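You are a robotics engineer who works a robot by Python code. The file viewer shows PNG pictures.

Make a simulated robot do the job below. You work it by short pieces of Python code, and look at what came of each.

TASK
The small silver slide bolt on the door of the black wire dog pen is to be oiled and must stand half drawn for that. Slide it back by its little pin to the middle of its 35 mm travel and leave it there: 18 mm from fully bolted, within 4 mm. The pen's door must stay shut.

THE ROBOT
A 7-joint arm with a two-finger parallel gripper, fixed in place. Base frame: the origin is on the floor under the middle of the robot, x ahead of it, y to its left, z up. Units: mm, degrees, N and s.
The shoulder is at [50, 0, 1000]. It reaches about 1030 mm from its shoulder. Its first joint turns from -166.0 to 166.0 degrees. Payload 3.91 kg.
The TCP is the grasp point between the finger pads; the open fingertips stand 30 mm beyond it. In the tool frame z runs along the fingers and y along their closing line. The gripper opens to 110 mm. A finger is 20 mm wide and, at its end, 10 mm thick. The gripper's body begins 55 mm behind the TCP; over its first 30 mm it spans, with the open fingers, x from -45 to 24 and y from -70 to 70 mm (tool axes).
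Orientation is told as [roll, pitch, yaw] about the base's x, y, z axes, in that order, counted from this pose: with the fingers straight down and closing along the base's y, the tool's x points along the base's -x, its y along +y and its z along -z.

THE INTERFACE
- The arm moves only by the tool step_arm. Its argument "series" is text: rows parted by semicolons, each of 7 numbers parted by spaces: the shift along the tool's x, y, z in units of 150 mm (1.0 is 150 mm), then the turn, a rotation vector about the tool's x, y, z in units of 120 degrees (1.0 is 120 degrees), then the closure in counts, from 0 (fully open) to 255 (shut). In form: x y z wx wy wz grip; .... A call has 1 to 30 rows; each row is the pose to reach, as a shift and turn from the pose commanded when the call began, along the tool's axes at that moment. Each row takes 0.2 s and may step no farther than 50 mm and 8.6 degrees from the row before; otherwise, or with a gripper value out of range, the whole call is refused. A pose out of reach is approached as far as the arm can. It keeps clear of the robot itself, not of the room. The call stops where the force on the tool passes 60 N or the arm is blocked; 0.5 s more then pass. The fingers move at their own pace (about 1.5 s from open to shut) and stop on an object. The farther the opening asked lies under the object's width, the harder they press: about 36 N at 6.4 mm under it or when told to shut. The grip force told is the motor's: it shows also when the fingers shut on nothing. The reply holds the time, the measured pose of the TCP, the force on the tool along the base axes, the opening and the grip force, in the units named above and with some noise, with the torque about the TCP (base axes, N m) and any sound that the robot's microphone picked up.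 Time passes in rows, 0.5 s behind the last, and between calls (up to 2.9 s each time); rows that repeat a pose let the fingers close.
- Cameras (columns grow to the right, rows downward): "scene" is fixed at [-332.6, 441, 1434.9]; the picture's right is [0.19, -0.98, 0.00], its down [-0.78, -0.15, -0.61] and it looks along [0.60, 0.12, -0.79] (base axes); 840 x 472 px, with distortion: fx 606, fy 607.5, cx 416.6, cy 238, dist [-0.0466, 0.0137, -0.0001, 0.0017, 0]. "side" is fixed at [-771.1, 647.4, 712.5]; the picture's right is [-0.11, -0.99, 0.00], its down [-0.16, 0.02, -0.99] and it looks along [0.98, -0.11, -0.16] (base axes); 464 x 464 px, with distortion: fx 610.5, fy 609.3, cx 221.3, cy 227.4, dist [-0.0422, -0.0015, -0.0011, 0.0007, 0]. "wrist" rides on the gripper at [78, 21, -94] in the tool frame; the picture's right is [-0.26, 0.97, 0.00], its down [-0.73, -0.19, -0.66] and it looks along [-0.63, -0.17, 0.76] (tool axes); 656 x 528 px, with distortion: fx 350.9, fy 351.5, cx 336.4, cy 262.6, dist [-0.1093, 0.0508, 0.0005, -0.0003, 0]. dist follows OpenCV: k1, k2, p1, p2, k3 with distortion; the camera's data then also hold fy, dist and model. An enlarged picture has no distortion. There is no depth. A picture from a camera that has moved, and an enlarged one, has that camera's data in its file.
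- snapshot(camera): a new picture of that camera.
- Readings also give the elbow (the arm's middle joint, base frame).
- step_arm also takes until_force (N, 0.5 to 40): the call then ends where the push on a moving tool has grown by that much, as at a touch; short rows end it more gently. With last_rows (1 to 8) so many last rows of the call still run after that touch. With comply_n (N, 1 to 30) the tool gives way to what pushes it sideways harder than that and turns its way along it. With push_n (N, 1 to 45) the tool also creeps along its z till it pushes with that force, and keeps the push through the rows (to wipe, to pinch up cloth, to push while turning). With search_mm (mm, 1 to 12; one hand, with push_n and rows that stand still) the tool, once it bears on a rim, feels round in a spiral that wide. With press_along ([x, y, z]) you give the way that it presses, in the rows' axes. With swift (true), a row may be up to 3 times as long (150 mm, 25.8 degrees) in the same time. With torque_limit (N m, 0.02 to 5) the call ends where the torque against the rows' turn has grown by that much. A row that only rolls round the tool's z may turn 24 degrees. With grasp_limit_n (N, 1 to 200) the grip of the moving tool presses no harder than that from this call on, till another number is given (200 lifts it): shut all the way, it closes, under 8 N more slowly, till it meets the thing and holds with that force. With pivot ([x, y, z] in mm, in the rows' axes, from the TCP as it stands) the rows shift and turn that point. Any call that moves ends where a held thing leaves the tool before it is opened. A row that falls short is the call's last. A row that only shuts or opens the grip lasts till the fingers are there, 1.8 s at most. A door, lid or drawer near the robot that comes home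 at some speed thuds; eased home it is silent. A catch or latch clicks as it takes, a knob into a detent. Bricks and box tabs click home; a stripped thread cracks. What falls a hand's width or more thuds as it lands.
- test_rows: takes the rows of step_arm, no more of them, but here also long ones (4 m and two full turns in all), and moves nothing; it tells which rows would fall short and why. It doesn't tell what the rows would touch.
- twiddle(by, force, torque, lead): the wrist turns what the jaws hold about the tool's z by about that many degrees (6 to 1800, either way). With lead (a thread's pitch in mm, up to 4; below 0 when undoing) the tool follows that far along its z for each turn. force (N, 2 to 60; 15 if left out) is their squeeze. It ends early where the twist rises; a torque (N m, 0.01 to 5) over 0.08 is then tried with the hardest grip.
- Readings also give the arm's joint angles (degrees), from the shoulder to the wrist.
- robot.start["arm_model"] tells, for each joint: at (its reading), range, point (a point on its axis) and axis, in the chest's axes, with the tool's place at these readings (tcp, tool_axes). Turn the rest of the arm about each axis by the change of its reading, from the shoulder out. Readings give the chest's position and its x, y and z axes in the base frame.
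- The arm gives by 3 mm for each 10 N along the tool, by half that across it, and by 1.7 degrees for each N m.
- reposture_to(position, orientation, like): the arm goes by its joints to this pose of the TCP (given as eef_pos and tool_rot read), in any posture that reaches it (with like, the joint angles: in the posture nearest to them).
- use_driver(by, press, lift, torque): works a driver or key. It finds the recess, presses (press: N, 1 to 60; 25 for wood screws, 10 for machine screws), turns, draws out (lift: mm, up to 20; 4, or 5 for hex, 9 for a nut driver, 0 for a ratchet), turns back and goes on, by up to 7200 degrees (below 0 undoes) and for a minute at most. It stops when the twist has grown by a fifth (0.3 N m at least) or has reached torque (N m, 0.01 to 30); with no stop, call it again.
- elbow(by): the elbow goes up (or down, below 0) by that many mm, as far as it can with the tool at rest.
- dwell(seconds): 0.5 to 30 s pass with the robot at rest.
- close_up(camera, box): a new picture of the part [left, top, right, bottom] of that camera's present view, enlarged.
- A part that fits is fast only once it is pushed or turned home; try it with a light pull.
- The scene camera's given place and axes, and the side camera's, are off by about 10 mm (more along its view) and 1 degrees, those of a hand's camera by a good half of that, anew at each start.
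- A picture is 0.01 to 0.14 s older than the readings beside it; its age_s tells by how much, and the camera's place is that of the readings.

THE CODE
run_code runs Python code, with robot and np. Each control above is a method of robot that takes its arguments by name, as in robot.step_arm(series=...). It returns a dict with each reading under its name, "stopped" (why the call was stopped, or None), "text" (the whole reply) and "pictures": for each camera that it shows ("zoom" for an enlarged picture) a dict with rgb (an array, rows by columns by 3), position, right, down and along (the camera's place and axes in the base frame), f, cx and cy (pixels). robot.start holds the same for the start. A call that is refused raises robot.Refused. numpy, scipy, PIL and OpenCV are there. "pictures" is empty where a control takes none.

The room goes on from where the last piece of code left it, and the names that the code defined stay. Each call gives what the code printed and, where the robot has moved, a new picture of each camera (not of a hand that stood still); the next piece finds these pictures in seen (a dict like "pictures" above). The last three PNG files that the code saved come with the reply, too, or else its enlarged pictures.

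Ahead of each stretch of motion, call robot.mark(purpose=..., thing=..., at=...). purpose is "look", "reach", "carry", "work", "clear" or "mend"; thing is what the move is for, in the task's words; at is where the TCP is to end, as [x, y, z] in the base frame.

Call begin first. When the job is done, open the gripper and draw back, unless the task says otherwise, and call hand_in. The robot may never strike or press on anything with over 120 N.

Request:
begin()

```text
The code runs in /workdir/runs/start0.
time: 0.0
eef_pos: [315.7, 345.4, 681.9]
tool_rot: [0.1, 0.1, 0.0]
wrist_force: [0.0, 0.4, 0.5]
moment: [0.02, -0.02, -0.01]
width: 109.6
finger_force: 0.1
joint angles: [-54.2, 44.3, -1.9, 124.8, 6.9, 11.0, 46.1]
elbow: [237.4, 258.2, 1272.8]
chest position: [0.5, 0.0, 999.8]
chest axes: [[1.0, 0.0, 0.0], [0.0, 1.0, -0.0001], [0.0, 0.0001, 1.0]]
at 0 s; pictures: scene, wrist, side
```

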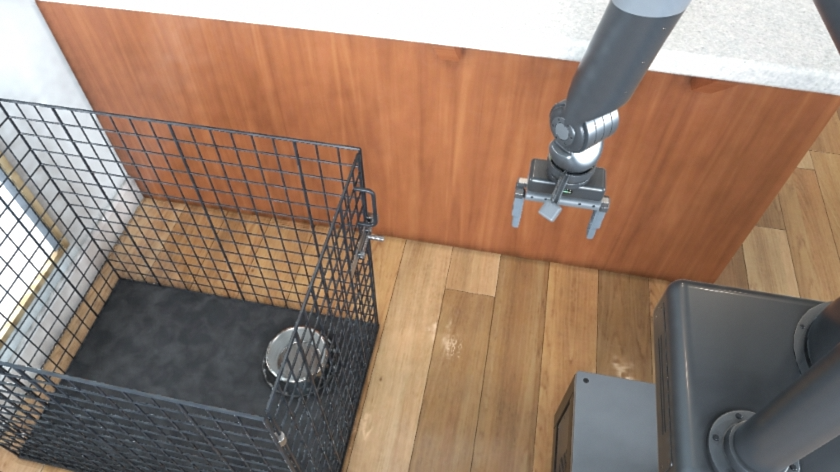

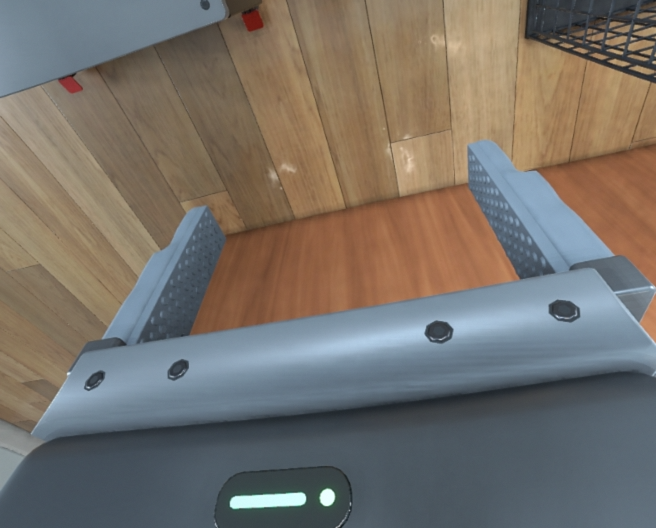

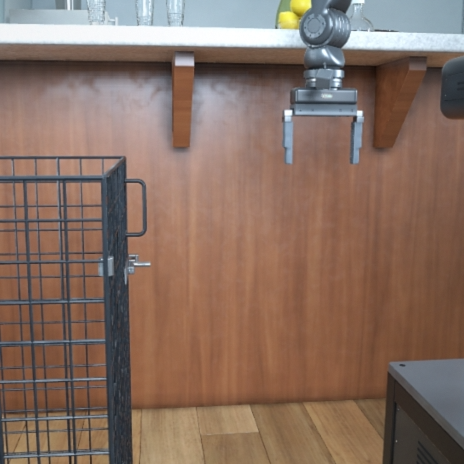

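```python
from PIL import Image
import json
print({k:v for k,v in robot.start.items() if k not in('pictures','text')})
for k,p in robot.start['pictures'].items(): print(k,{a:b for a,b in p.items() if a!='rgb'})
z1=robot.close_up(camera='scene',box=[325,195,405,275])
z2=robot.close_up(camera='side',box=[95,225,175,305])
z3=robot.close_up(camera='scene',box=[250,130,430,470])
for i,z in enumerate([z1,z2,z3]):
    p=z['pictures']['zoom']; print({a:b for a,b in p.items() if a!='rgb'},p['rgb'].shape)
    Image.fromarray(p['rgb']).save(f'z{i}.png')
```

```text
{'stopped': None, 'time': 0.0, 'eef_pos': [315.7, 345.4, 681.9], 'tool_rot': [0.1, 0.1, 0.0], 'wrist_force': [0.0, 0.4, 0.5], 'moment': [0.02, -0.02, -0.01], 'width': 109.6, 'finger_force': 0.1, 'joint angles': [-54.2, 44.3, -1.9, 124.8, 6.9, 11.0, 46.1], 'elbow': [237.4, 258.2, 1272.8], 'chest position': [0.5, 0.0, 999.8], 'chest axes': [[1.0, 0.0, 0.0], [0.0, 1.0, -0.0001], [0.0, 0.0001, 1.0]], 'arm_model': {'at': [-54.23, 44.26, -1.88, 124.85, 6.89, 10.99, 46.12], 'range': [[-164.0, 164.0], [-84.0, 118.0], [-147.0, 147.0], [2.0, 147.0], [-164.0, 164.0], [-115.0, 115.0], [-172.0, 172.0]], 'point': [[50.0, -0.1, -179.8], [50.0, -0.1, 0.2], [101.3, 71.3, 90.5], [238.9, 260.0, 273.5], [279.1, 308.7, 155.3], [315.1, 346.1, -111.7], [315.1, 346.1, -181.7]], 'axis': [[0.0, 0.0001, -1.0], [-0.8114, 0.5845, 0.0], [0.4079, 0.5662, 0.7163], [-0.7973, 0.6032, -0.0228], [0.1322, 0.1375, -0.9816], [-0.7208, 0.6931, 0.0], [0.0, 0.0001, -1.0]], 'slides': [False, False, False, False, False, False, False], 'tcp': [315.1, 346.1, -316.7], 'tool_axes': [[-1.0, -0.0001, 0.0], [-0.0001, 1.0, 0.0001], [0.0, 0.0001, -1.0]]}}
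scene {'position': array([-332.6,  441. , 1434.9]), 'right': array([ 0.1936, -0.9811,  0.    ]), 'down': array([-0.7774, -0.1534, -0.61  ]), 'along': array([ 0.5985,  0.1181, -0.7924]), 'f': 606.0, 'cx': 416.6, 'cy': 238.0, 'fy': 607.5, 'dist': array([-0.0466,  0.0137, -0.0001,  0.0017,  0.    ]), 'model': 'radial', 'age_s': 0.04}
wrist {'position': array([237.8, 367.1, 775.8]), 'right': array([2.585e-01, 9.660e-01, 3.000e-04]), 'down': array([ 0.7294, -0.1953,  0.6557]), 'along': array([ 0.6335, -0.1693, -0.755 ]), 'f': 350.9, 'cx': 336.4, 'cy': 262.6, 'fy': 351.5, 'dist': array([-0.1093,  0.0508,  0.0005, -0.0003,  0.    ]), 'model': 'radial', 'age_s': 0.042}
side {'position': array([-771.1,  647.4,  712.5]), 'right': array([-0.1124, -0.9937,  0.    ]), 'down': array([-0.1553,  0.0176, -0.9877]), 'along': array([ 0.9814, -0.111 , -0.1563]), 'f': 610.5, 'cx': 221.3, 'cy': 227.4, 'fy': 609.3, 'dist': array([-0.0422, -0.0015, -0.0011,  0.0007,  0.    ]), 'model': 'radial', 'age_s': 0.022}
{'position': array([-332.6,  441. , 1434.9]), 'right': array([ 0.1936, -0.9811,  0.    ]), 'down': array([-0.7774, -0.1534, -0.61  ]), 'along': array([ 0.5985,  0.1181, -0.7924]), 'f': 3595.2, 'cx': 726.6, 'cy': 255.0, 'age_s': 0.04} (475, 840, 3)
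{'position': array([-771.1,  647.4,  712.5]), 'right': array([-0.1124, -0.9937,  0.    ]), 'down': array([-0.1553,  0.0176, -0.9877]), 'along': array([ 0.9814, -0.111 , -0.1563]), 'f': 3522.5, 'cx': 731.3, 'cy': 13.8, 'age_s': 0.022} (464, 464, 3)
{'position': array([-332.6,  441. , 1434.9]), 'right': array([ 0.1936, -0.9811,  0.    ]), 'down': array([-0.7774, -0.1534, -0.61  ]), 'along': array([ 0.5985,  0.1181, -0.7924]), 'f': 839.9, 'cx': 527.5, 'cy': 150.1, 'age_s': 0.04} (475, 840, 3)
at 0 s; pictures: z0.png, z1.png, z2.png
```

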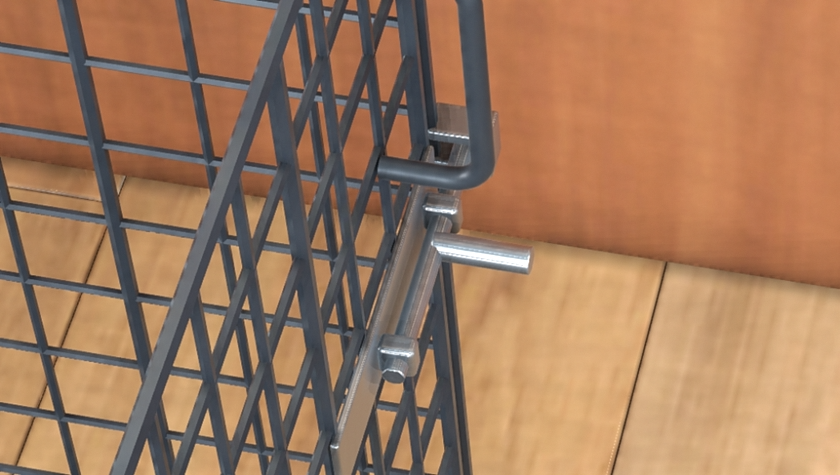

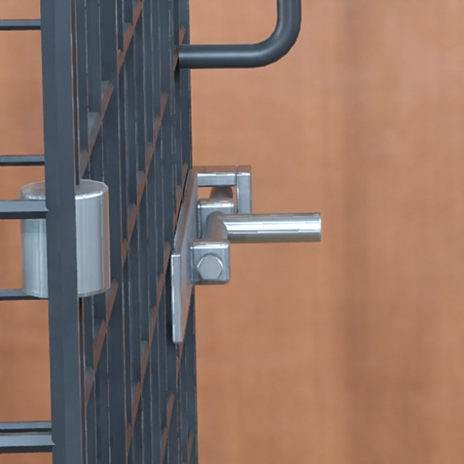

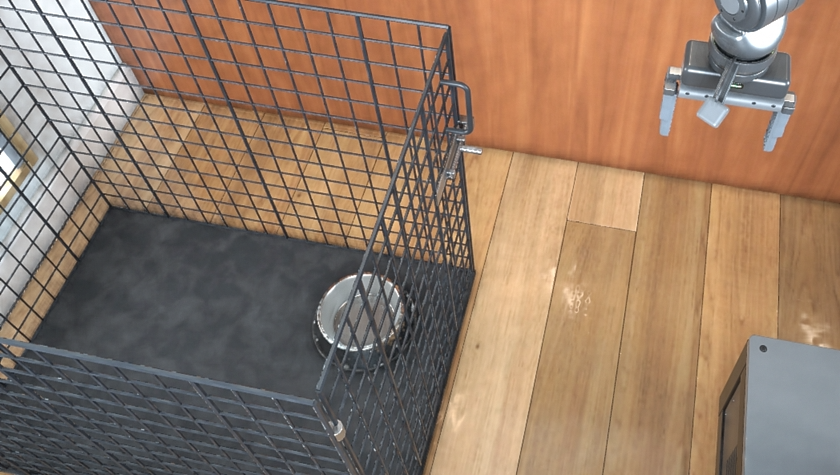

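```python
import cv2
from scipy.spatial.transform import Rotation as Rot
def ray(p,u,v):
    if 'dist' in p and p.get('dist') is not None:
        K=np.array([[p['f'],0,p['cx']],[0,p.get('fy',p['f']),p['cy']],[0,0,1]])
        x,y=cv2.undistortPoints(np.array([[[u,v]]],float),K,np.array(p['dist'],float))[0,0]
    else: x,y=(u-p['cx'])/p['f'],(v-p['cy'])/p['f']
    d=x*np.array(p['right'])+y*np.array(p['down'])+np.array(p['along'])
    return np.array(p['position'],float),d/np.linalg.norm(d)
def proj(p,X):
    d=np.array(X,float)-p['position']; c=np.array([d@p['right'],d@p['down'],d@p['along']])
    if p.get('dist') is not None:
        K=np.array([[p['f'],0,p['cx']],[0,p.get('fy',p['f']),p['cy']],[0,0,1]])
        return cv2.projectPoints(c[None],np.zeros(3),np.zeros(3),K,np.array(p['dist'],float))[0][0,0]
    return np.array([p['cx']+p['f']*c[0]/c[2],p['cy']+p['f']*c[1]/c[2]])
def tri(*rs):
    A=np.zeros((3,3));b=np.zeros(3)
    for o,d in rs:
        M=np.eye(3)-np.outer(d,d);A+=M;b+=M@o
    X=np.linalg.solve(A,b)
    return X.round(1),[round(float(np.linalg.norm(np.cross(X-o,d))),1) for o,d in rs]
P1=z1['pictures']['zoom'];P2=z2['pictures']['zoom'];S=robot.start['pictures']
for n,a,b in [('tip',(531,260),(321,227)),('base',(440,246),(222,228)),('rear end',(394,375),(210,267)),('handle root',(380,167),(180,56)),('keeper top out',(497,113),(251,166))]:
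    print(n,tri(ray(P1,*a),ray(P2,*b)))
print('corner far',tri(ray(S['scene'],360,150),ray(S['side'],125,157)))
print('corner near',tri(ray(S['scene'],267,420),ray(S['side'],104,177)))
g1=robot.close_up(camera='scene',box=[490,160,630,250])['pictures']['zoom']
g2=robot.close_up(camera='side',box=[270,75,375,180])['pictures']['zoom']
for g,n in((g1,'g1'),(g2,'g2')):
    im=g['rgb'].copy()
    for sy in(-1,1):
        for x in(-10,10):
            for y in(55,65):
                q=proj(g,[315.7+x,345.4+sy*y,651.9]); cv2.circle(im,tuple(int(round(a)) for a in q),2,(255,0,0),-1);print(n,sy,x,y,q.round(1))
    Image.fromarray(im).save(n+'.png')
```

```text
tip (array([390.9, 653.2, 457.3]), [1.1, 1.1])
base (array([390.5, 685.6, 457.8]), [1.5, 1.5])
rear end (array([334.8, 687.7, 457.4]), [1.6, 1.6])
handle root (array([373. , 697.4, 519.2]), [1.4, 1.4])
keeper top out (array([444. , 677.3, 468. ]), [1.1, 1.1])
corner far (array([428.5, 697.6, 662.4]), [1.7, 1.7])
corner near (array([-82.2, 696.5, 660.7]), [4.6, 4.6])
g1 -1 -10 55 [541.3 425.8]
g1 -1 -10 65 [574.2 430.8]
g1 -1 10 55 [543.2 375.9]
g1 -1 10 65 [575.6 380.8]
g1 1 -10 55 [184.9 371.7]
g1 1 -10 65 [152.9 366.8]
g1 1 10 55 [190.9 323.1]
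g1 1 10 65 [159.4 318.3]
g2 -1 -10 55 [352.5 397.2]
g2 -1 -10 65 [376.  397.1]
g2 -1 10 55 [337.3 394.6]
g2 -1 10 65 [360.4 394.5]
g2 1 -10 55 [ 91.2 398.9]
g2 1 -10 65 [ 67.1 399.1]
g2 1 10 55 [ 80.4 396.3]
g2 1 10 65 [ 56.8 396.4]
at 0 s; pictures: g1.png, g2.png
```

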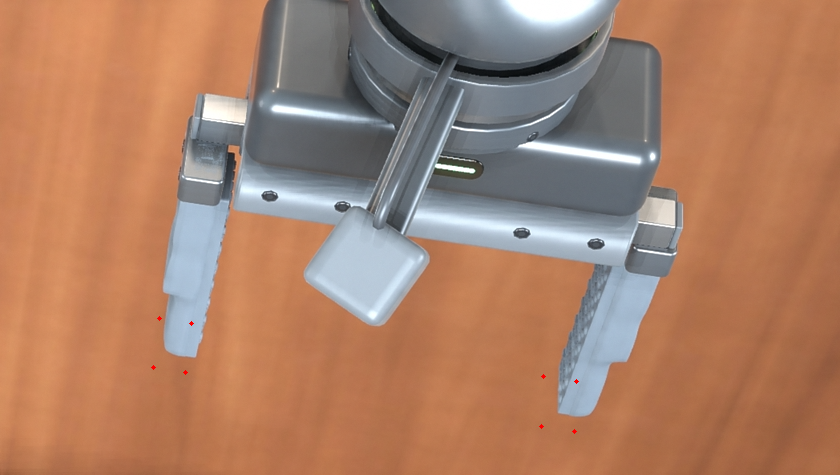

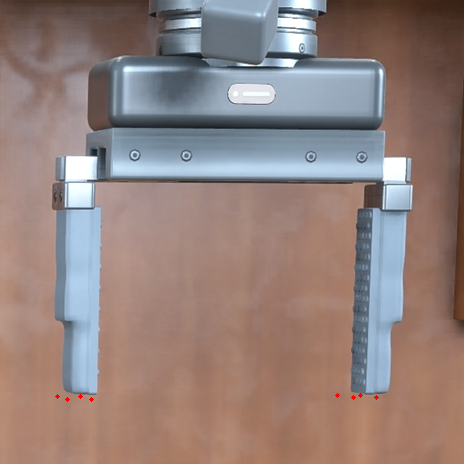

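```python
R00=np.diag([-1.,1,-1])
def Rof(rpy): return Rot.from_euler('xyz',rpy,degrees=True).as_matrix()@R00
cmd={'p':np.array(robot.start['eef_pos']),'R':Rof(robot.start['tool_rot']),'g':0}
def mkrows(poses):
    out=[]
    for p,R,g in poses:
        s=cmd['R'].T@(np.array(p)-cmd['p'])/150
        w=np.degrees(Rot.from_matrix(cmd['R'].T@R).as_rotvec())/120
        out.append(' '.join(f'{a:.5f}' for a in [*s,*w])+f' {int(round(g))}')
    return '; '.join(out)
def path(p1,R1,g1,n,ease=True):
    w=Rot.from_matrix(cmd['R'].T@R1).as_rotvec();o=[]
    for i in range(1,n+1):
        t=i/n
        if ease: t=0.5*t+0.5*(3*t*t-2*t**3)
        o.append((cmd['p']+t*(np.array(p1)-cmd['p']),cmd['R']@Rot.from_rotvec(w*t).as_matrix(),cmd['g']+t*(g1-cmd['g'])))
    return o
def go(poses,**k):
    r=robot.step_arm(series=mkrows(poses),**k)
    cmd.update(p=np.array(poses[-1][0],float),R=poses[-1][1],g=poses[-1][2])
    print(r['text']);return r
RG=np.array([[0,0,1],[1,0,0],[0,1,0]],float).T
print(np.linalg.det(RG))
print('base corner',tri(ray(S['scene'],577,373),ray(S['side'],389,363)))
ps=path([388,580,457],RG,170,19)
print(robot.test_rows(series=mkrows(ps+[([388,650,457],RG,170),([368,650,457],RG,170)]))['text'])
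```

```text
1.0
base corner (array([254.2, 221.8, 290.1]), [1.4, 1.4])
every row is in reach
at 0 s; pictures: scene, wrist, side
```

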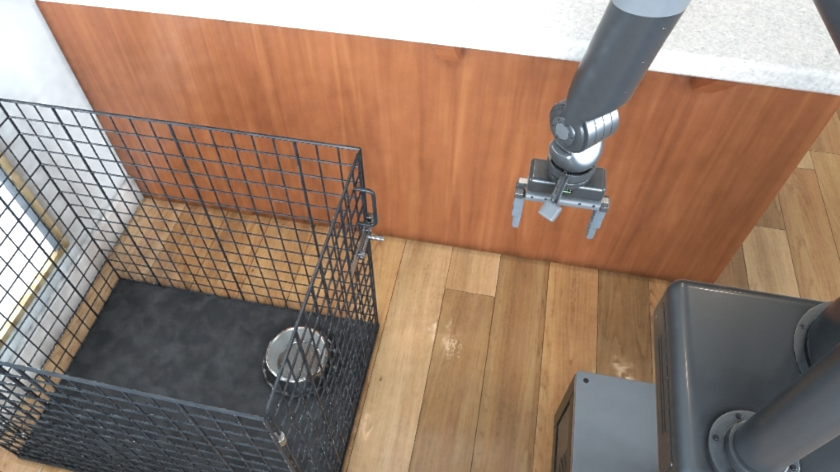

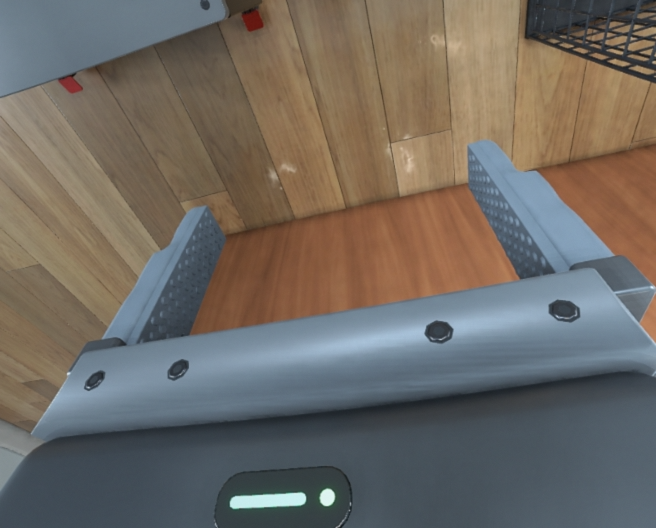

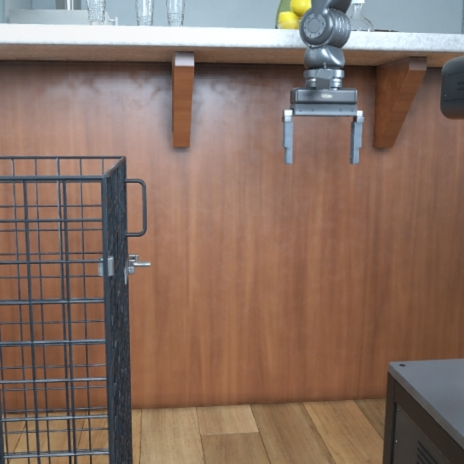

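```python
robot.mark(purpose='reach',thing='little pin of the slide bolt',at=[388,595,457])
r1=go(path([388,595,457],RG,170,19))
```

```text
time: 2.9
eef_pos: [321.2, 428.9, 615.5]
tool_rot: [18.4, 25.9, -18.2]
wrist_force: [0.0, 0.3, 0.0]
moment: [-0.02, -0.01, -0.01]
width: 75.9
finger_force: 0.1
joint angles: [-17.2, 66.9, 32.5, 112.8, 15.7, 5.9, 38.5]
elbow: [427.8, 137.0, 1132.7]
joints allow a turn about the tool's z of: [190.0, -290.0]
the forearm leant on something, up to 25 N
chest position: [0.6, 0.0, 999.8]
chest axes: [[1.0, 0.0, -0.0001], [0.0, 1.0, -0.0001], [0.0001, 0.0001, 1.0]]
stops so far: 1
stopped in row 9: the arm was blocked; the commanded pose is now the measured one
at 3 s; pictures: scene, wrist, side
```

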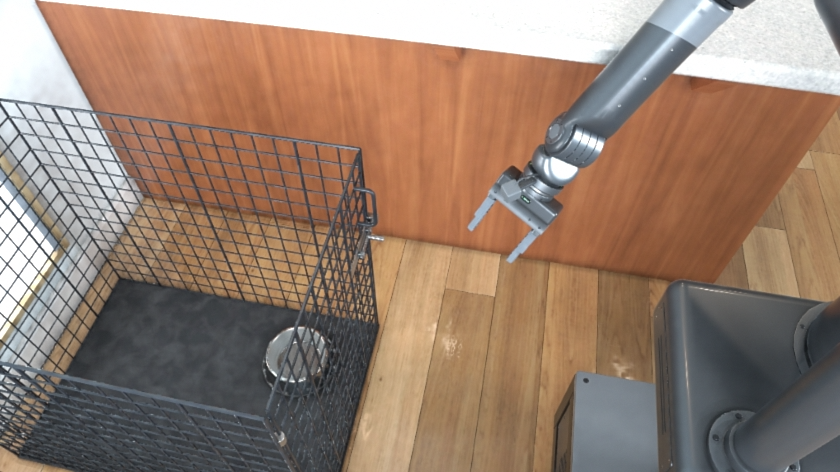

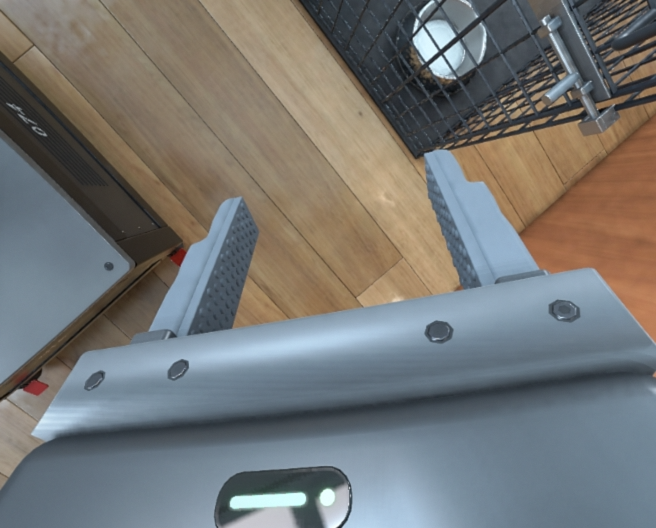

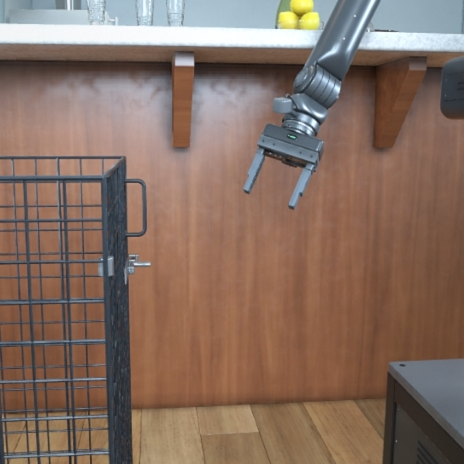

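```python
cmd.update(p=np.array(r1['eef_pos']),R=Rof(r1['tool_rot']),g=255*(1-r1['width']/110))
AM=robot.start['arm_model'];CH=np.array([0.5,0,999.8])
def fk(q):
    T=np.eye(4);pts=[]
    for i in range(7):
        a=np.array(AM['axis'][i]);a=a/np.linalg.norm(a);p=np.array(AM['point'][i])
        pts.append(T[:3,:3]@p+T[:3,3]+CH)
        R=Rot.from_rotvec(a*np.radians(q[i]-AM['at'][i])).as_matrix()
        M=np.eye(4);M[:3,:3]=R;M[:3,3]=p-R@p;T=T@M
    return T[:3,:3]@np.array(AM['tcp'])+T[:3,3]+CH,T[:3,:3]@np.array(AM['tool_axes']).T,np.array(pts)
p,R,pts=fk(r1['joint angles']);print(p,R.round(2),cmd['R'].round(2),pts.round(0),sep='\n')
a=robot.close_up(camera='scene',box=[540,0,840,170])['pictures']['zoom']
b=robot.close_up(camera='side',box=[264,0,464,200])['pictures']['zoom']
c=robot.close_up(camera='wrist',box=[506,0,656,150])['pictures']['zoom']
for n,g in zip('abc',(a,b,c)): Image.fromarray(g['rgb']).save(n+'.png')
W1=c
```

```text
[321.97771078 428.71620991 614.41832089]
[[-0.86  0.43 -0.29]
 [ 0.28  0.86  0.43]
 [ 0.43  0.28 -0.85]]
[[-0.85  0.43 -0.3 ]
 [ 0.28  0.86  0.43]
 [ 0.44  0.28 -0.85]]
[[  50.   -0.  820.]
 [  51.   -0. 1000.]
 [ 161.   34. 1049.]
 [ 426.  138. 1134.]
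 [ 435.  216. 1026.]
 [ 382.  341.  790.]
 [ 362.  371.  730.]]
at 3 s; pictures: a.png, b.png, c.png
```

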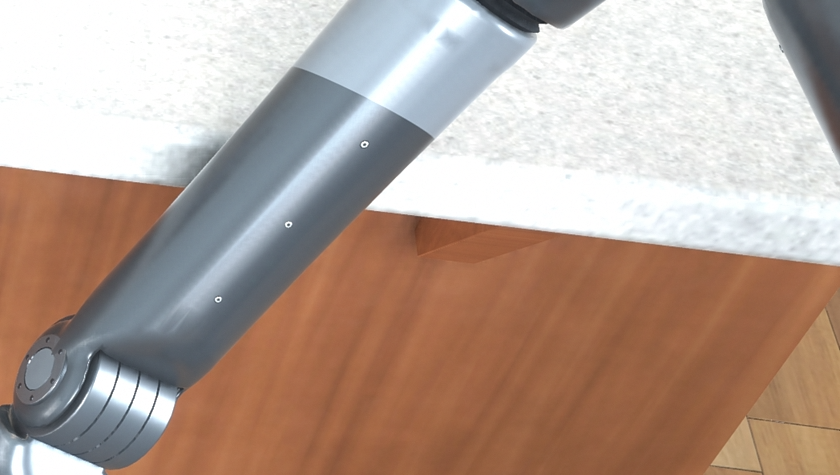

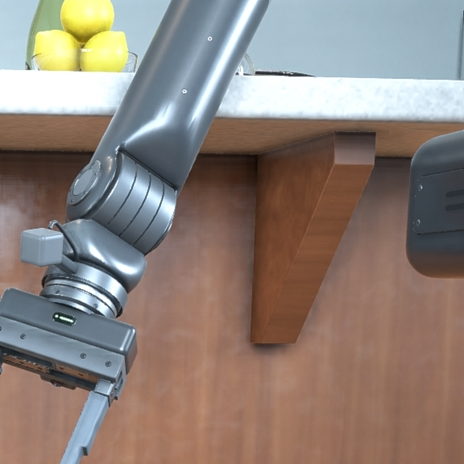

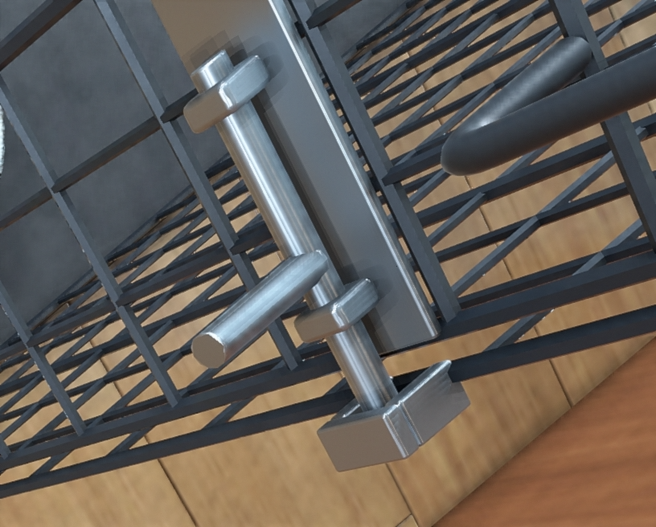

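```python
def plane(p,a,b):
    o,d1=ray(p,*a);_,d2=ray(p,*b);n=np.cross(d1,d2);return o,n/np.linalg.norm(n)
def hit(r,pl):
    o,d=r;q,n=pl;return o+d*((q-o)@n)/(d@n)
pl=plane(a,(0,166),(840,264))
for uv in[(0,113),(464,122)]: print('lower edge',hit(ray(b,*uv),pl).round(0))
for uv in[(0,43),(200,47)]: print('lower edge',hit(ray(S['side'],*uv),pl).round(0))
E=hit(ray(b,0,113),pl)
print('top',hit(ray(b,0,70),(E,np.array([1,0,0]))).round(0))
print('bracket foot',tri(ray(a,420,255),ray(b,251,343)))
print('pin tip',tri(ray(P1,531,260),ray(P2,321,227),ray(W1,208,350)))
print('rear',tri(ray(P1,394,375),ray(P2,210,267),ray(W1,210,66)))
from scipy.optimize import least_squares
lo=np.array(AM['range'])[:,0];hi=np.array(AM['range'])[:,1]
def ik(p,R,q0,q3=None):
    def f(q):
        pp,RR,_=fk(q)
        e=[*(pp-p),*(300*Rot.from_matrix(R.T@RR).as_rotvec())]
        if q3 is not None:e.append(2*(q[2]-q3))
        return np.r_[e,0.001*(q-q0)]
    s=least_squares(f,np.clip(q0,lo+.1,hi-.1),bounds=(lo,hi));return s.x,np.abs(s.fun[:6]).max()
for q0 in ([-54,60,0,60,60,60,0],[-54,60,0,60,-60,-60,100]):
  for q3 in(-60,-40,-20,0,20,40):
    q,e=ik(np.array([388,595,457.]),RG,np.array(q0,float),q3);pts=fk(q)[2]
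    print(q.round(0),round(e,1),'elbow',pts[3].round(0),'wrist',pts[5].round(0))
```

```text
lower edge [464. 422. 878.]
lower edge [466.  -3. 876.]
lower edge [460. 932. 880.]
lower edge [465. 550. 877.]
top [464. 423. 913.]
bracket foot (array([711. ,  94.2, 672.3]), [2.9, 2.9])
pin tip (array([378.1, 652.6, 463.4]), [7.0, 3.3, 5.0])
rear (array([324.4, 686.7, 462.9]), [5.9, 3.4, 4.0])
[-66. 112. -30.  58. 164.  89.  28.] 25.2 elbow [222. 337. 813.] wrist [417. 389. 465.]
[-65. 111. -26.  59. 164.  88.  25.] 12.0 elbow [224. 338. 818.] wrist [402. 389. 461.]
[-63. 109. -20.  60. 161.  88.  21.] 0.0 elbow [235. 336. 825.] wrist [388. 390. 457.]
[-49. 107.   0.  60. 138.  80.   8.] 0.0 elbow [306. 295. 839.] wrist [388. 390. 457.]
[-35. 109.  20.  60. 117.  69.  -1.] 0.0 elbow [357. 231. 825.] wrist [388. 390. 457.]
[-22. 116.  40.  60.  94.  55.  -5.] 0.0 elbow [377. 159. 786.] wrist [388. 390. 457.]
[-52. 103.  -1.  71. -35. -85. 172.] 63.1 elbow [300. 313. 866.] wrist [354. 369. 472.]
[-48. 103.   3.  71. -39. -82. 172.] 49.4 elbow [316. 298. 864.] wrist [356. 373. 471.]
[-44. 104.   8.  69. -45. -79. 172.] 35.8 elbow [333. 280. 859.] wrist [360. 377. 470.]
[-39. 106.  15.  67. -53. -74. 172.] 22.3 elbow [352. 253. 849.] wrist [366. 381. 468.]
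[-31. 109.  25.  65. -65. -66. 172.] 10.3 elbow [371. 214. 827.] wrist [374. 385. 464.]
[-21. 116.  40.  62. -85. -54. 172.] 4.5 elbow [380. 155. 787.] wrist [382. 389. 460.]
at 3 s; pictures: none, as the robot has not moved
```

```python
def clear(q):
    p,R,pts=fk(q)
    seg=np.vstack([np.linspace(pts[1],pts[3],25),np.linspace(pts[3],pts[5],40),np.linspace(pts[5],p,15)])
    dx=np.maximum(464-seg[:,0],0);dz=np.maximum(np.maximum(877-seg[:,2],seg[:,2]-913),0)
    hand=np.array([p+R@np.array(v) for v in[(10,50,30),(-10,50,30),(10,-50,30),(-10,-50,30),(100,21,-80),(24,70,-55),(-45,70,-55),(24,-70,-55),(-45,-70,-55)]])
    return np.hypot(dx,dz).min(),hand[:,1].max(),p,pts
qn=np.array(r1['joint angles'])
print('now',clear(qn)[:2])
for tgt in([388,595,457.],[385,560,470.]):
  for q3 in(-10,0,10):
    q,e=ik(np.array(tgt),RG,np.array([-49,107,0,60,138,80,8.]),q3);print(tgt,q.round(1))
    if q3==0 or True:
      for t in np.linspace(0,1,11):
        c_,y,p,pts=clear(qn+t*(q-qn));print('  ',round(t,1),round(c_),round(y),p.round(0),pts[3].round(0))
# does a least-motion solver explain the swing?
def jac(q):
    p,R,_=fk(q);J=[]
    for i in range(7):
        d=q.copy();d[i]+=0.01;p2,R2,_=fk(d);J.append(np.r_[(p2-p)/1000,Rot.from_matrix(R2@R.T).as_rotvec()]/np.radians(0.01))
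    return np.array(J).T
def simq(q,p1,R1,n=60):
    p0,R0,_=fk(q);w=Rot.from_matrix(R0.T@R1).as_rotvec();out=[];q=np.array(q,float)
    for t in np.linspace(0,1,n+1)[1:]:
        pt=p0+t*(p1-p0);Rt=R0@Rot.from_rotvec(w*t).as_matrix()
        for _ in range(3):
            p,R,_=fk(q);e=np.r_[(pt-p)/1000,Rot.from_matrix(Rt@R.T).as_rotvec()];J=jac(q)
            q=q+np.degrees(J.T@np.linalg.solve(J@J.T+1e-4*np.eye(6),e))
        out.append(q.copy())
    return out
o=simq(np.array(AM['at']),np.array([388,595,457.]),RG)
for q in o[5::6]:print(q.round(0),round(clear(q)[0]))
```

```text
now (np.float64(65.73384633951994), np.float64(487.3108305711606))
[388, 595, 457.0] [-56.2 107.7 -10.   60.3 149.6  84.7  14.2]
   0.0 66 487 [322. 429. 614.] [ 426.  138. 1134.]
   0.1 58 488 [308. 431. 580.] [ 425.  165. 1104.]
   0.2 55 496 [295. 441. 551.] [ 420.  190. 1073.]
   0.3 57 510 [288. 457. 525.] [ 411.  214. 1043.]
   0.4 64 530 [289. 479. 502.] [ 399.  237. 1012.]
   0.5 75 551 [298. 503. 481.] [384. 258. 981.]
   0.6 91 573 [314. 527. 463.] [365. 276. 951.]
   0.7 112 593 [334. 549. 450.] [345. 292. 921.]
   0.8 137 608 [356. 569. 445.] [322. 304. 891.]
   0.9 165 620 [375. 584. 447.] [297. 313. 863.]
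   1.0 196 625 [388. 595. 457.] [272. 319. 835.]
[388, 595, 457.0] [-49.1 107.1   0.   60.3 138.4  80.5   8.3]
   0.0 66 487 [322. 429. 614.] [ 426.  138. 1134.]
   0.1 57 493 [310. 435. 584.] [ 426.  160. 1105.]
   0.2 52 504 [299. 448. 559.] [ 424.  182. 1075.]
   0.3 52 522 [292. 467. 537.] [ 418.  203. 1045.]
   0.4 56 543 [291. 490. 517.] [ 409.  222. 1014.]
   0.5 64 566 [297. 515. 499.] [397. 240. 984.]
   0.6 76 588 [310. 539. 483.] [383. 256. 954.]
   0.7 93 606 [328. 560. 469.] [366. 269. 924.]
   0.8 113 619 [349. 577. 460.] [348. 281. 895.]
   0.9 137 626 [370. 589. 456.] [327. 289. 867.]
   1.0 163 625 [388. 595. 457.] [306. 295. 839.]
[388, 595, 457.0] [-42.  107.7  10.   60.3 127.5  75.3   3.4]
   0.0 66 487 [322. 429. 614.] [ 426.  138. 1134.]
   0.1 55 497 [312. 439. 588.] [ 428.  156. 1105.]
   0.2 49 512 [302. 455. 566.] [ 428.  174. 1075.]
   0.3 47 532 [295. 476. 547.] [ 424.  190. 1044.]
   0.4 49 555 [294. 500. 530.] [ 418.  206. 1014.]
   0.5 54 578 [298. 524. 514.] [410. 221. 983.]
   0.6 63 599 [309. 548. 499.] [399. 234. 953.]
   0.7 76 617 [325. 568. 485.] [385. 245. 922.]
   0.8 92 627 [345. 584. 473.] [370. 254. 893.]
   0.9 112 630 [366. 593. 463.] [353. 261. 864.]
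   1.0 136 625 [388. 595. 457.] [334. 265. 835.]
[385, 560, 470.0] [-54.9 104.4 -10.   69.1 147.9  89.9  11.5]
   0.0 66 487 [322. 429. 614.] [ 426.  138. 1134.]
   0.1 60 483 [301. 426. 582.] [ 425.  163. 1106.]
   0.2 57 487 [283. 432. 557.] [ 420.  188. 1078.]
   0.3 59 499 [272. 445. 535.] [ 412.  212. 1050.]
   0.4 66 516 [269. 464. 516.] [ 401.  234. 1021.]
   0.5 76 536 [276. 486. 497.] [387. 254. 993.]
   0.6 89 555 [292. 508. 481.] [370. 273. 965.]
   0.7 106 572 [314. 527. 468.] [351. 289. 937.]
   0.8 127 584 [340. 543. 461.] [331. 302. 910.]
   0.9 151 590 [365. 554. 462.] [308. 313. 884.]
   1.0 179 590 [385. 560. 470.] [285. 321. 858.]
[385, 560, 470.0] [-46.7 103.7  -0.   69.1 136.5  84.8   4.9]
   0.0 66 487 [322. 429. 614.] [ 426.  138. 1134.]
   0.1 58 488 [304. 430. 587.] [ 427.  159. 1107.]
   0.2 54 495 [289. 439. 565.] [ 424.  178. 1080.]
   0.3 53 509 [278. 454. 547.] [ 420.  197. 1052.]
   0.4 56 528 [275. 474. 530.] [ 412.  216. 1024.]
   0.5 63 548 [280. 496. 515.] [402. 233. 997.]
   0.6 72 568 [292. 517. 501.] [390. 248. 969.]
   0.7 85 583 [312. 536. 488.] [376. 262. 941.]
   0.8 100 593 [335. 550. 478.] [360. 273. 914.]
   0.9 119 595 [361. 558. 471.] [343. 283. 888.]
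   1.0 141 590 [385. 560. 470.] [324. 290. 862.]
[385, 560, 470.0] [-38.5 104.4  10.   69.1 125.5  78.5  -0.6]
   0.0 66 487 [322. 429. 614.] [ 426.  138. 1134.]
   0.1 57 492 [307. 434. 590.] [ 429.  154. 1107.]
   0.2 50 502 [294. 445. 571.] [ 429.  169. 1079.]
   0.3 47 518 [284. 461. 555.] [ 427.  183. 1051.]
   0.4 48 537 [281. 481. 541.] [ 423.  197. 1023.]
   0.5 51 558 [284. 503. 528.] [417. 210. 995.]
   0.6 57 576 [295. 524. 515.] [408. 221. 967.]
   0.7 66 591 [312. 542. 503.] [398. 232. 939.]
   0.8 77 599 [334. 555. 490.] [386. 240. 911.]
   0.9 92 599 [359. 561. 479.] [372. 247. 884.]
   1.0 109 590 [385. 560. 470.] [357. 253. 858.]
[-40.  49.  11. 121.  11.  10.  43.] 119
[-28.  56.  21. 117.  13.   8.  41.] 92
[-18.  65.  30. 112.  15.   7.  39.] 61
[-10.  76.  38. 107.  15.   7.  37.] 31
[ -4.  87.  45. 102.  15.   7.  35.] 9
[ 1. 99. 51. 96. 15.  8. 32.] 2
[  4. 111.  57.  89.  14.  11.  29.] 57
[  5. 123.  64.  81.  15.  15.  26.] 140
[  3. 134.  72.  72.  16.  21.  23.] 209
[ -4. 143.  84.  60.  19.  29.  20.] 261
at 3 s; pictures: none, as the robot has not moved
```

```python
p0,R0,_=fk(qn);q=qn.copy();fam={}
for q3 in np.arange(32,-21,-2.):
    q,e=ik(p0,R0,q,q3);fam[int(q3)]=q.copy()
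    if q3%4==0:print(q.round(0),round(e,1),round(clear(q)[0]),fk(q)[2][3].round(0))
for k in(16,10,4):
    print('from',k,'rows')
    for q in simq(fam[k],np.array([388,595,457.]),RG)[5::6]:print('  ',q.round(0),round(clear(q)[0]),fk(q)[2][3].round(0))
    qt,e=ik(np.array([388,595,457.]),RG,np.array([-49,107,0,60,138,80,8.]),-10)
    print(' joints',[(round(clear(fam[k]+t*(qt-fam[k]))[0]),round(clear(fam[k]+t*(qt-fam[k]))[1])) for t in np.linspace(0,1,11)])
```

```text
[-18.  67.  32. 113.  20.   6.  34.] 0.0 66 [ 424.  141. 1136.]
[-21.  65.  28. 113.  48.   8.   9.] 0.0 71 [ 412.  159. 1147.]
[-25.  63.  24. 113.  62.  11.  -4.] 0.0 76 [ 400.  177. 1156.]
[-28.  62.  20. 113.  71.  14. -10.] 0.0 80 [ 387.  195. 1164.]
[-32.  61.  16. 113.  76.  18. -13.] 0.0 84 [ 374.  211. 1170.]
[-35.  60.  12. 113.  80.  21. -15.] 0.0 87 [ 360.  228. 1175.]
[-39.  60.   8. 113.  83.  24. -17.] 0.0 90 [ 346.  243. 1178.]
[-42.  59.   4. 113.  86.  27. -17.] 0.0 93 [ 331.  259. 1180.]
[-46.  59.   0. 113.  88.  31. -18.] 0.0 95 [ 316.  273. 1180.]
[-49.  59.  -4. 113.  90.  34. -18.] 0.0 98 [ 301.  288. 1180.]
[-53.  60.  -8. 113.  92.  37. -18.] 0.0 101 [ 286.  302. 1178.]
[-56.  60. -12. 113.  94.  40. -17.] 0.0 103 [ 269.  315. 1175.]
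[-60.  61. -16. 113.  96.  44. -17.] 0.0 106 [ 253.  329. 1170.]
[-64.  62. -20. 113.  97.  47. -16.] 0.0 108 [ 236.  342. 1164.]
from 16 rows
   [-27.  66.  20. 109.  81.  20. -17.] 67 [ 400.  193. 1136.]
   [-24.  71.  22. 106.  84.  23. -20.] 52 [ 419.  179. 1099.]
   [-21.  77.  24. 102.  87.  27. -21.] 40 [ 433.  167. 1062.]
   [-20.  82.  26.  98.  89.  31. -21.] 31 [ 441.  158. 1023.]
   [-18.  88.  28.  93.  90.  35. -20.] 25 [444. 151. 983.]
   [-18.  93.  30.  88.  91.  39. -18.] 24 [442. 146. 942.]
   [-18.  99.  32.  82.  92.  43. -16.] 29 [435. 143. 902.]
   [-18. 105.  34.  76.  93.  47. -13.] 45 [422. 144. 862.]
   [-19. 111.  37.  69.  93.  51.  -9.] 81 [403. 149. 823.]
   [-22. 116.  40.  60.  94.  55.  -5.] 126 [377. 159. 786.]
 joints [(84, 487), (77, 513), (74, 537), (75, 558), (81, 577), (91, 593), (105, 606), (123, 615), (145, 622), (169, 625), (196, 625)]
from 10 rows
   [-33.  65.  13. 109.  86.  26. -19.] 75 [ 377.  224. 1146.]
   [-30.  69.  15. 106.  90.  30. -20.] 63 [ 396.  214. 1113.]
   [-28.  74.  17. 102.  92.  34. -21.] 53 [ 412.  204. 1077.]
   [-26.  79.  19.  98.  95.  38. -20.] 44 [ 422.  195. 1040.]
   [-24.  85.  21.  93.  96.  42. -19.] 38 [ 429.  187. 1001.]
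   [-23.  90.  23.  88.  97.  46. -17.] 36 [430. 181. 961.]
   [-23.  96.  25.  82.  98.  49. -15.] 39 [425. 176. 920.]
   [-23. 102.  28.  76.  99.  53. -12.] 49 [415. 174. 879.]
   [-24. 108.  31.  69. 100.  56.  -9.] 75 [399. 175. 839.]
   [-26. 114.  34.  60. 101.  59.  -4.] 118 [375. 180. 800.]
 joints [(88, 487), (82, 515), (80, 540), (82, 563), (88, 582), (98, 598), (111, 611), (128, 620), (148, 625), (171, 627), (196, 625)]
from 4 rows
   [-39.  64.   6. 109.  90.  31. -19.] 81 [ 355.  250. 1151.]
   [-36.  68.   9. 106.  94.  35. -20.] 71 [ 375.  242. 1119.]
   [-33.  73.  11. 102.  96.  39. -20.] 62 [ 391.  233. 1086.]
   [-31.  78.  13.  98.  98.  43. -19.] 55 [ 404.  225. 1050.]
   [-29.  83.  15.  93. 100.  47. -18.] 50 [ 413.  216. 1012.]
   [-28.  89.  18.  88. 102.  51. -16.] 48 [416. 209. 973.]
   [-27.  94.  20.  82. 103.  54. -14.] 50 [414. 203. 932.]
   [-27. 100.  23.  76. 104.  57. -11.] 57 [407. 198. 891.]
   [-27. 106.  26.  69. 105.  60.  -8.] 76 [392. 197. 851.]
   [-29. 112.  29.  60. 107.  63.  -3.] 115 [371. 198. 810.]
 joints [(93, 487), (88, 516), (87, 543), (89, 566), (95, 586), (105, 603), (118, 615), (134, 624), (152, 629), (173, 629), (196, 625)]
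at 3 s; pictures: none, as the robot has not moved
```

```python
robot.mark(purpose='mend',thing='forearm away from the counter edge',at=[321,429,615])
r2=robot.elbow(by=44);print(r2['text'])
q2=np.array(r2['joint angles']);print(clear(q2)[:2])
for q3 in(-10,-14):
    qt,e=ik(np.array([384,590,458.]),RG,np.array([-49,107,0,60,138,80,8.]),q3)
    print(qt.round(1),[(round(clear(q2+t*(qt-q2))[0]),round(clear(q2+t*(qt-q2))[1])) for t in np.linspace(0,1,11)])
```

```text
time: 4.6
eef_pos: [320.8, 429.0, 615.7]
tool_rot: [18.4, 25.9, -18.2]
wrist_force: [0.4, 0.3, -1.2]
moment: [0.01, 0.0, -0.01]
width: 75.9
finger_force: 0.1
joint angles: [-34.6, 60.3, 12.7, 112.8, 79.9, 20.5, -15.5]
elbow: [359.4, 225.6, 1172.7]
chest position: [0.5, 0.0, 999.8]
chest axes: [[1.0, 0.0, 0.0], [0.0, 1.0, -0.0002], [0.0, 0.0002, 1.0]]
stops so far: 1
(np.float64(86.74197678345165), np.float64(488.68024008117635))
[-56.4 107.2 -10.   62.  149.8  85.7  13.6] [(87, 489), (81, 515), (79, 539), (80, 561), (86, 579), (96, 595), (110, 607), (127, 615), (147, 621), (170, 622), (195, 620)]
[-59.3 107.8 -14.   62.  154.4  87.1  16.2] [(87, 489), (81, 514), (80, 537), (82, 557), (89, 575), (101, 590), (116, 602), (135, 611), (157, 617), (183, 620), (210, 620)]
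at 5 s; pictures: scene, wrist, side
```

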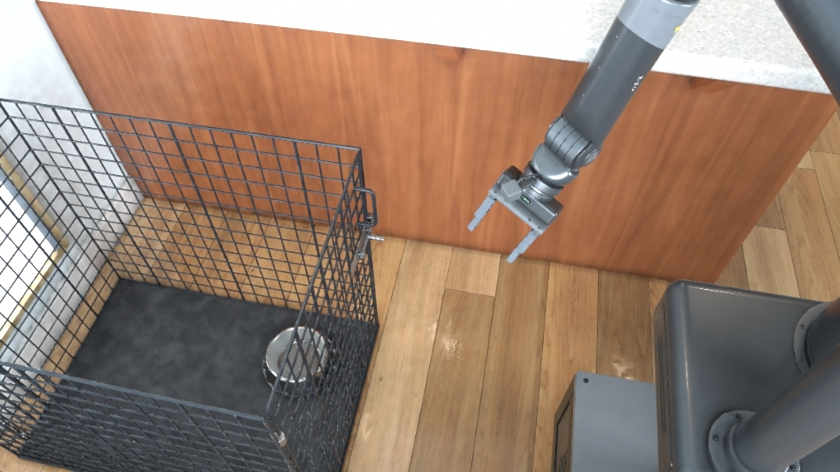

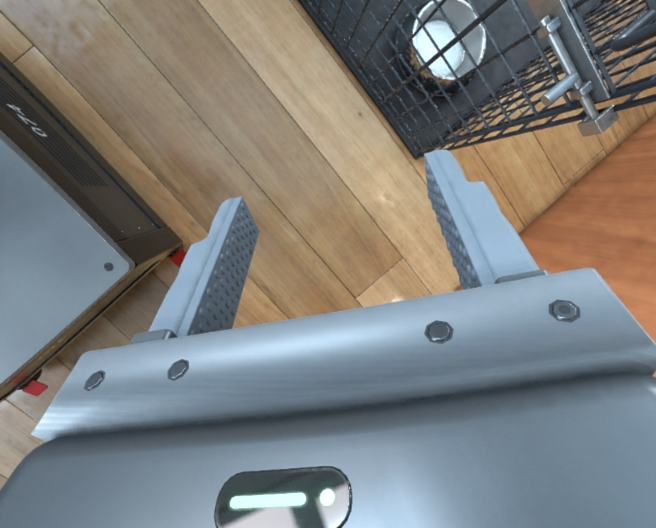

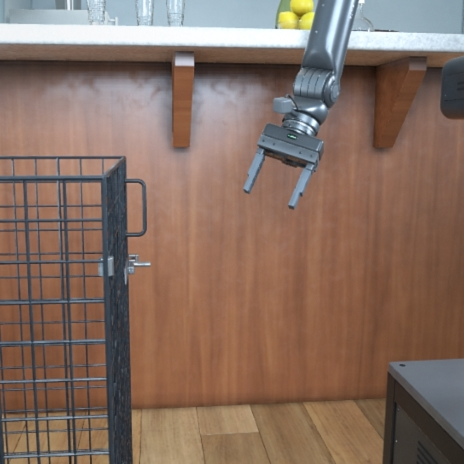

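```python
assert np.allclose(Rof([90,90,0]),RG,atol=1e-6)
qt,e=ik(np.array([384,590,458.]),RG,np.array([-49,107,0,60,138,80,8.]),-12)
robot.mark(purpose='reach',thing='little pin of the slide bolt',at=[384,590,458])
r3=robot.reposture_to(position=[384,590,458],orientation=[90,90,0],like=[float(x) for x in qt.round(1)]);print(r3['text'])
```

```text
time: 7.2
eef_pos: [384.9, 589.9, 456.6]
tool_rot: [50.5, 89.8, -39.3]
wrist_force: [-0.1, 0.7, -0.7]
moment: [-0.01, -0.01, 0.01]
width: 75.9
finger_force: 0.0
joint angles: [-54.4, 106.9, -7.4, 61.9, 146.5, 84.5, 11.8]
elbow: [281.4, 314.7, 839.0]
chest position: [0.6, 0.0, 999.8]
chest axes: [[1.0, 0.0, -0.0001], [0.0, 1.0, -0.0001], [0.0001, 0.0001, 1.0]]
stops so far: 1
at 7 s; pictures: scene, wrist, side
```

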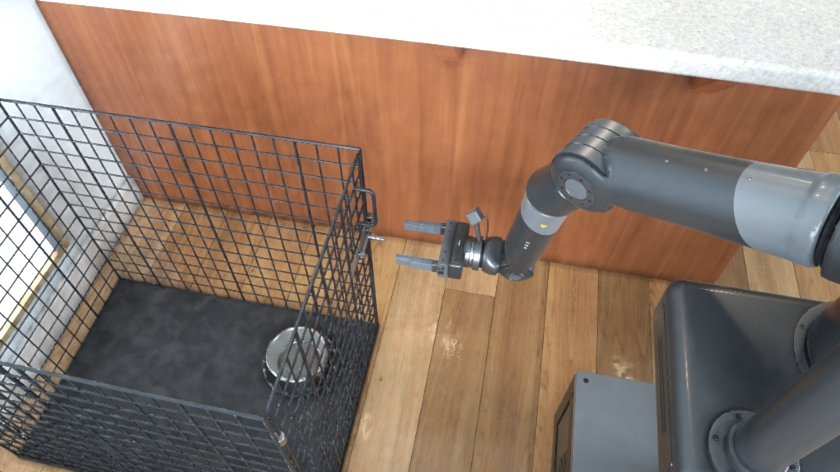

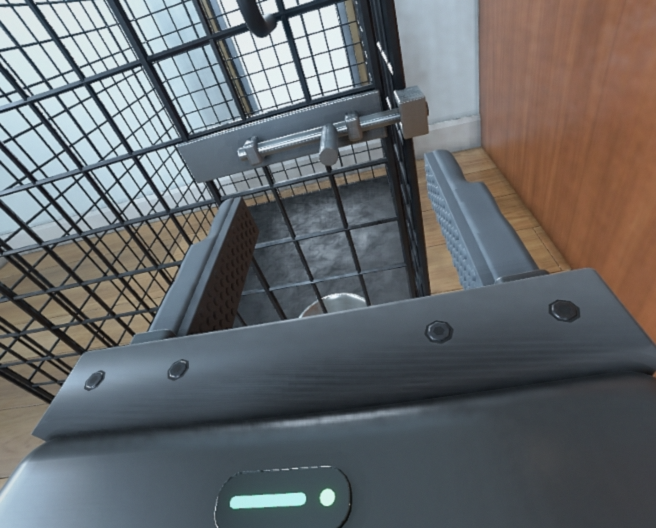

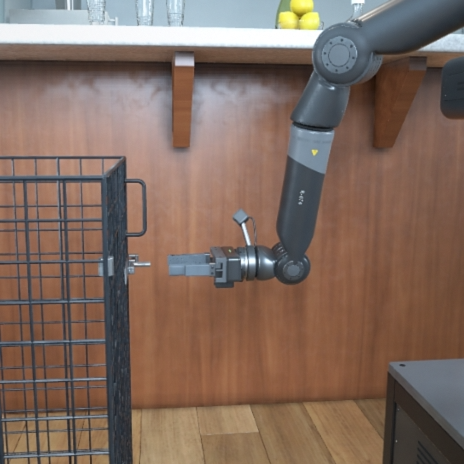

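```python
cmd.update(p=np.array([384,590,458.]),R=RG)
W3=robot.close_up(camera='wrist',box=[225,50,445,227])['pictures']['zoom']
A3=robot.close_up(camera='scene',box=[340,205,460,285])['pictures']['zoom']
B3=robot.close_up(camera='side',box=[115,215,215,315])['pictures']['zoom']
for n,g in zip(('W3','A3','B3'),(W3,A3,B3)):
    im=Image.fromarray(g['rgb']);im.resize((im.width*2,im.height*2),Image.LANCZOS).save(n+'.png');print({a:b for a,b in g.items() if a!='rgb'})
```

```text
{'position': array([406.1, 496.5, 535.4]), 'right': array([ 0.967 ,  0.0024, -0.2547]), 'down': array([-0.19  , -0.6593, -0.7275]), 'along': array([-0.1697,  0.7519, -0.637 ]), 'f': 993.1, 'cx': 331.9, 'cy': 627.9, 'age_s': 0.021}
{'position': array([-332.6,  441. , 1434.9]), 'right': array([ 0.1936, -0.9811,  0.    ]), 'down': array([-0.7774, -0.1534, -0.61  ]), 'along': array([ 0.5985,  0.1181, -0.7924]), 'f': 3595.2, 'cx': 518.8, 'cy': 195.7, 'age_s': 0.019}
{'position': array([-771.1,  647.4,  712.5]), 'right': array([-0.1124, -0.9937,  0.    ]), 'down': array([-0.1553,  0.0176, -0.9877]), 'along': array([ 0.9814, -0.111 , -0.1563]), 'f': 2819.8, 'cx': 492.7, 'cy': 57.3, 'age_s': 0.034}
at 7 s; pictures: W3.png, A3.png, B3.png
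```

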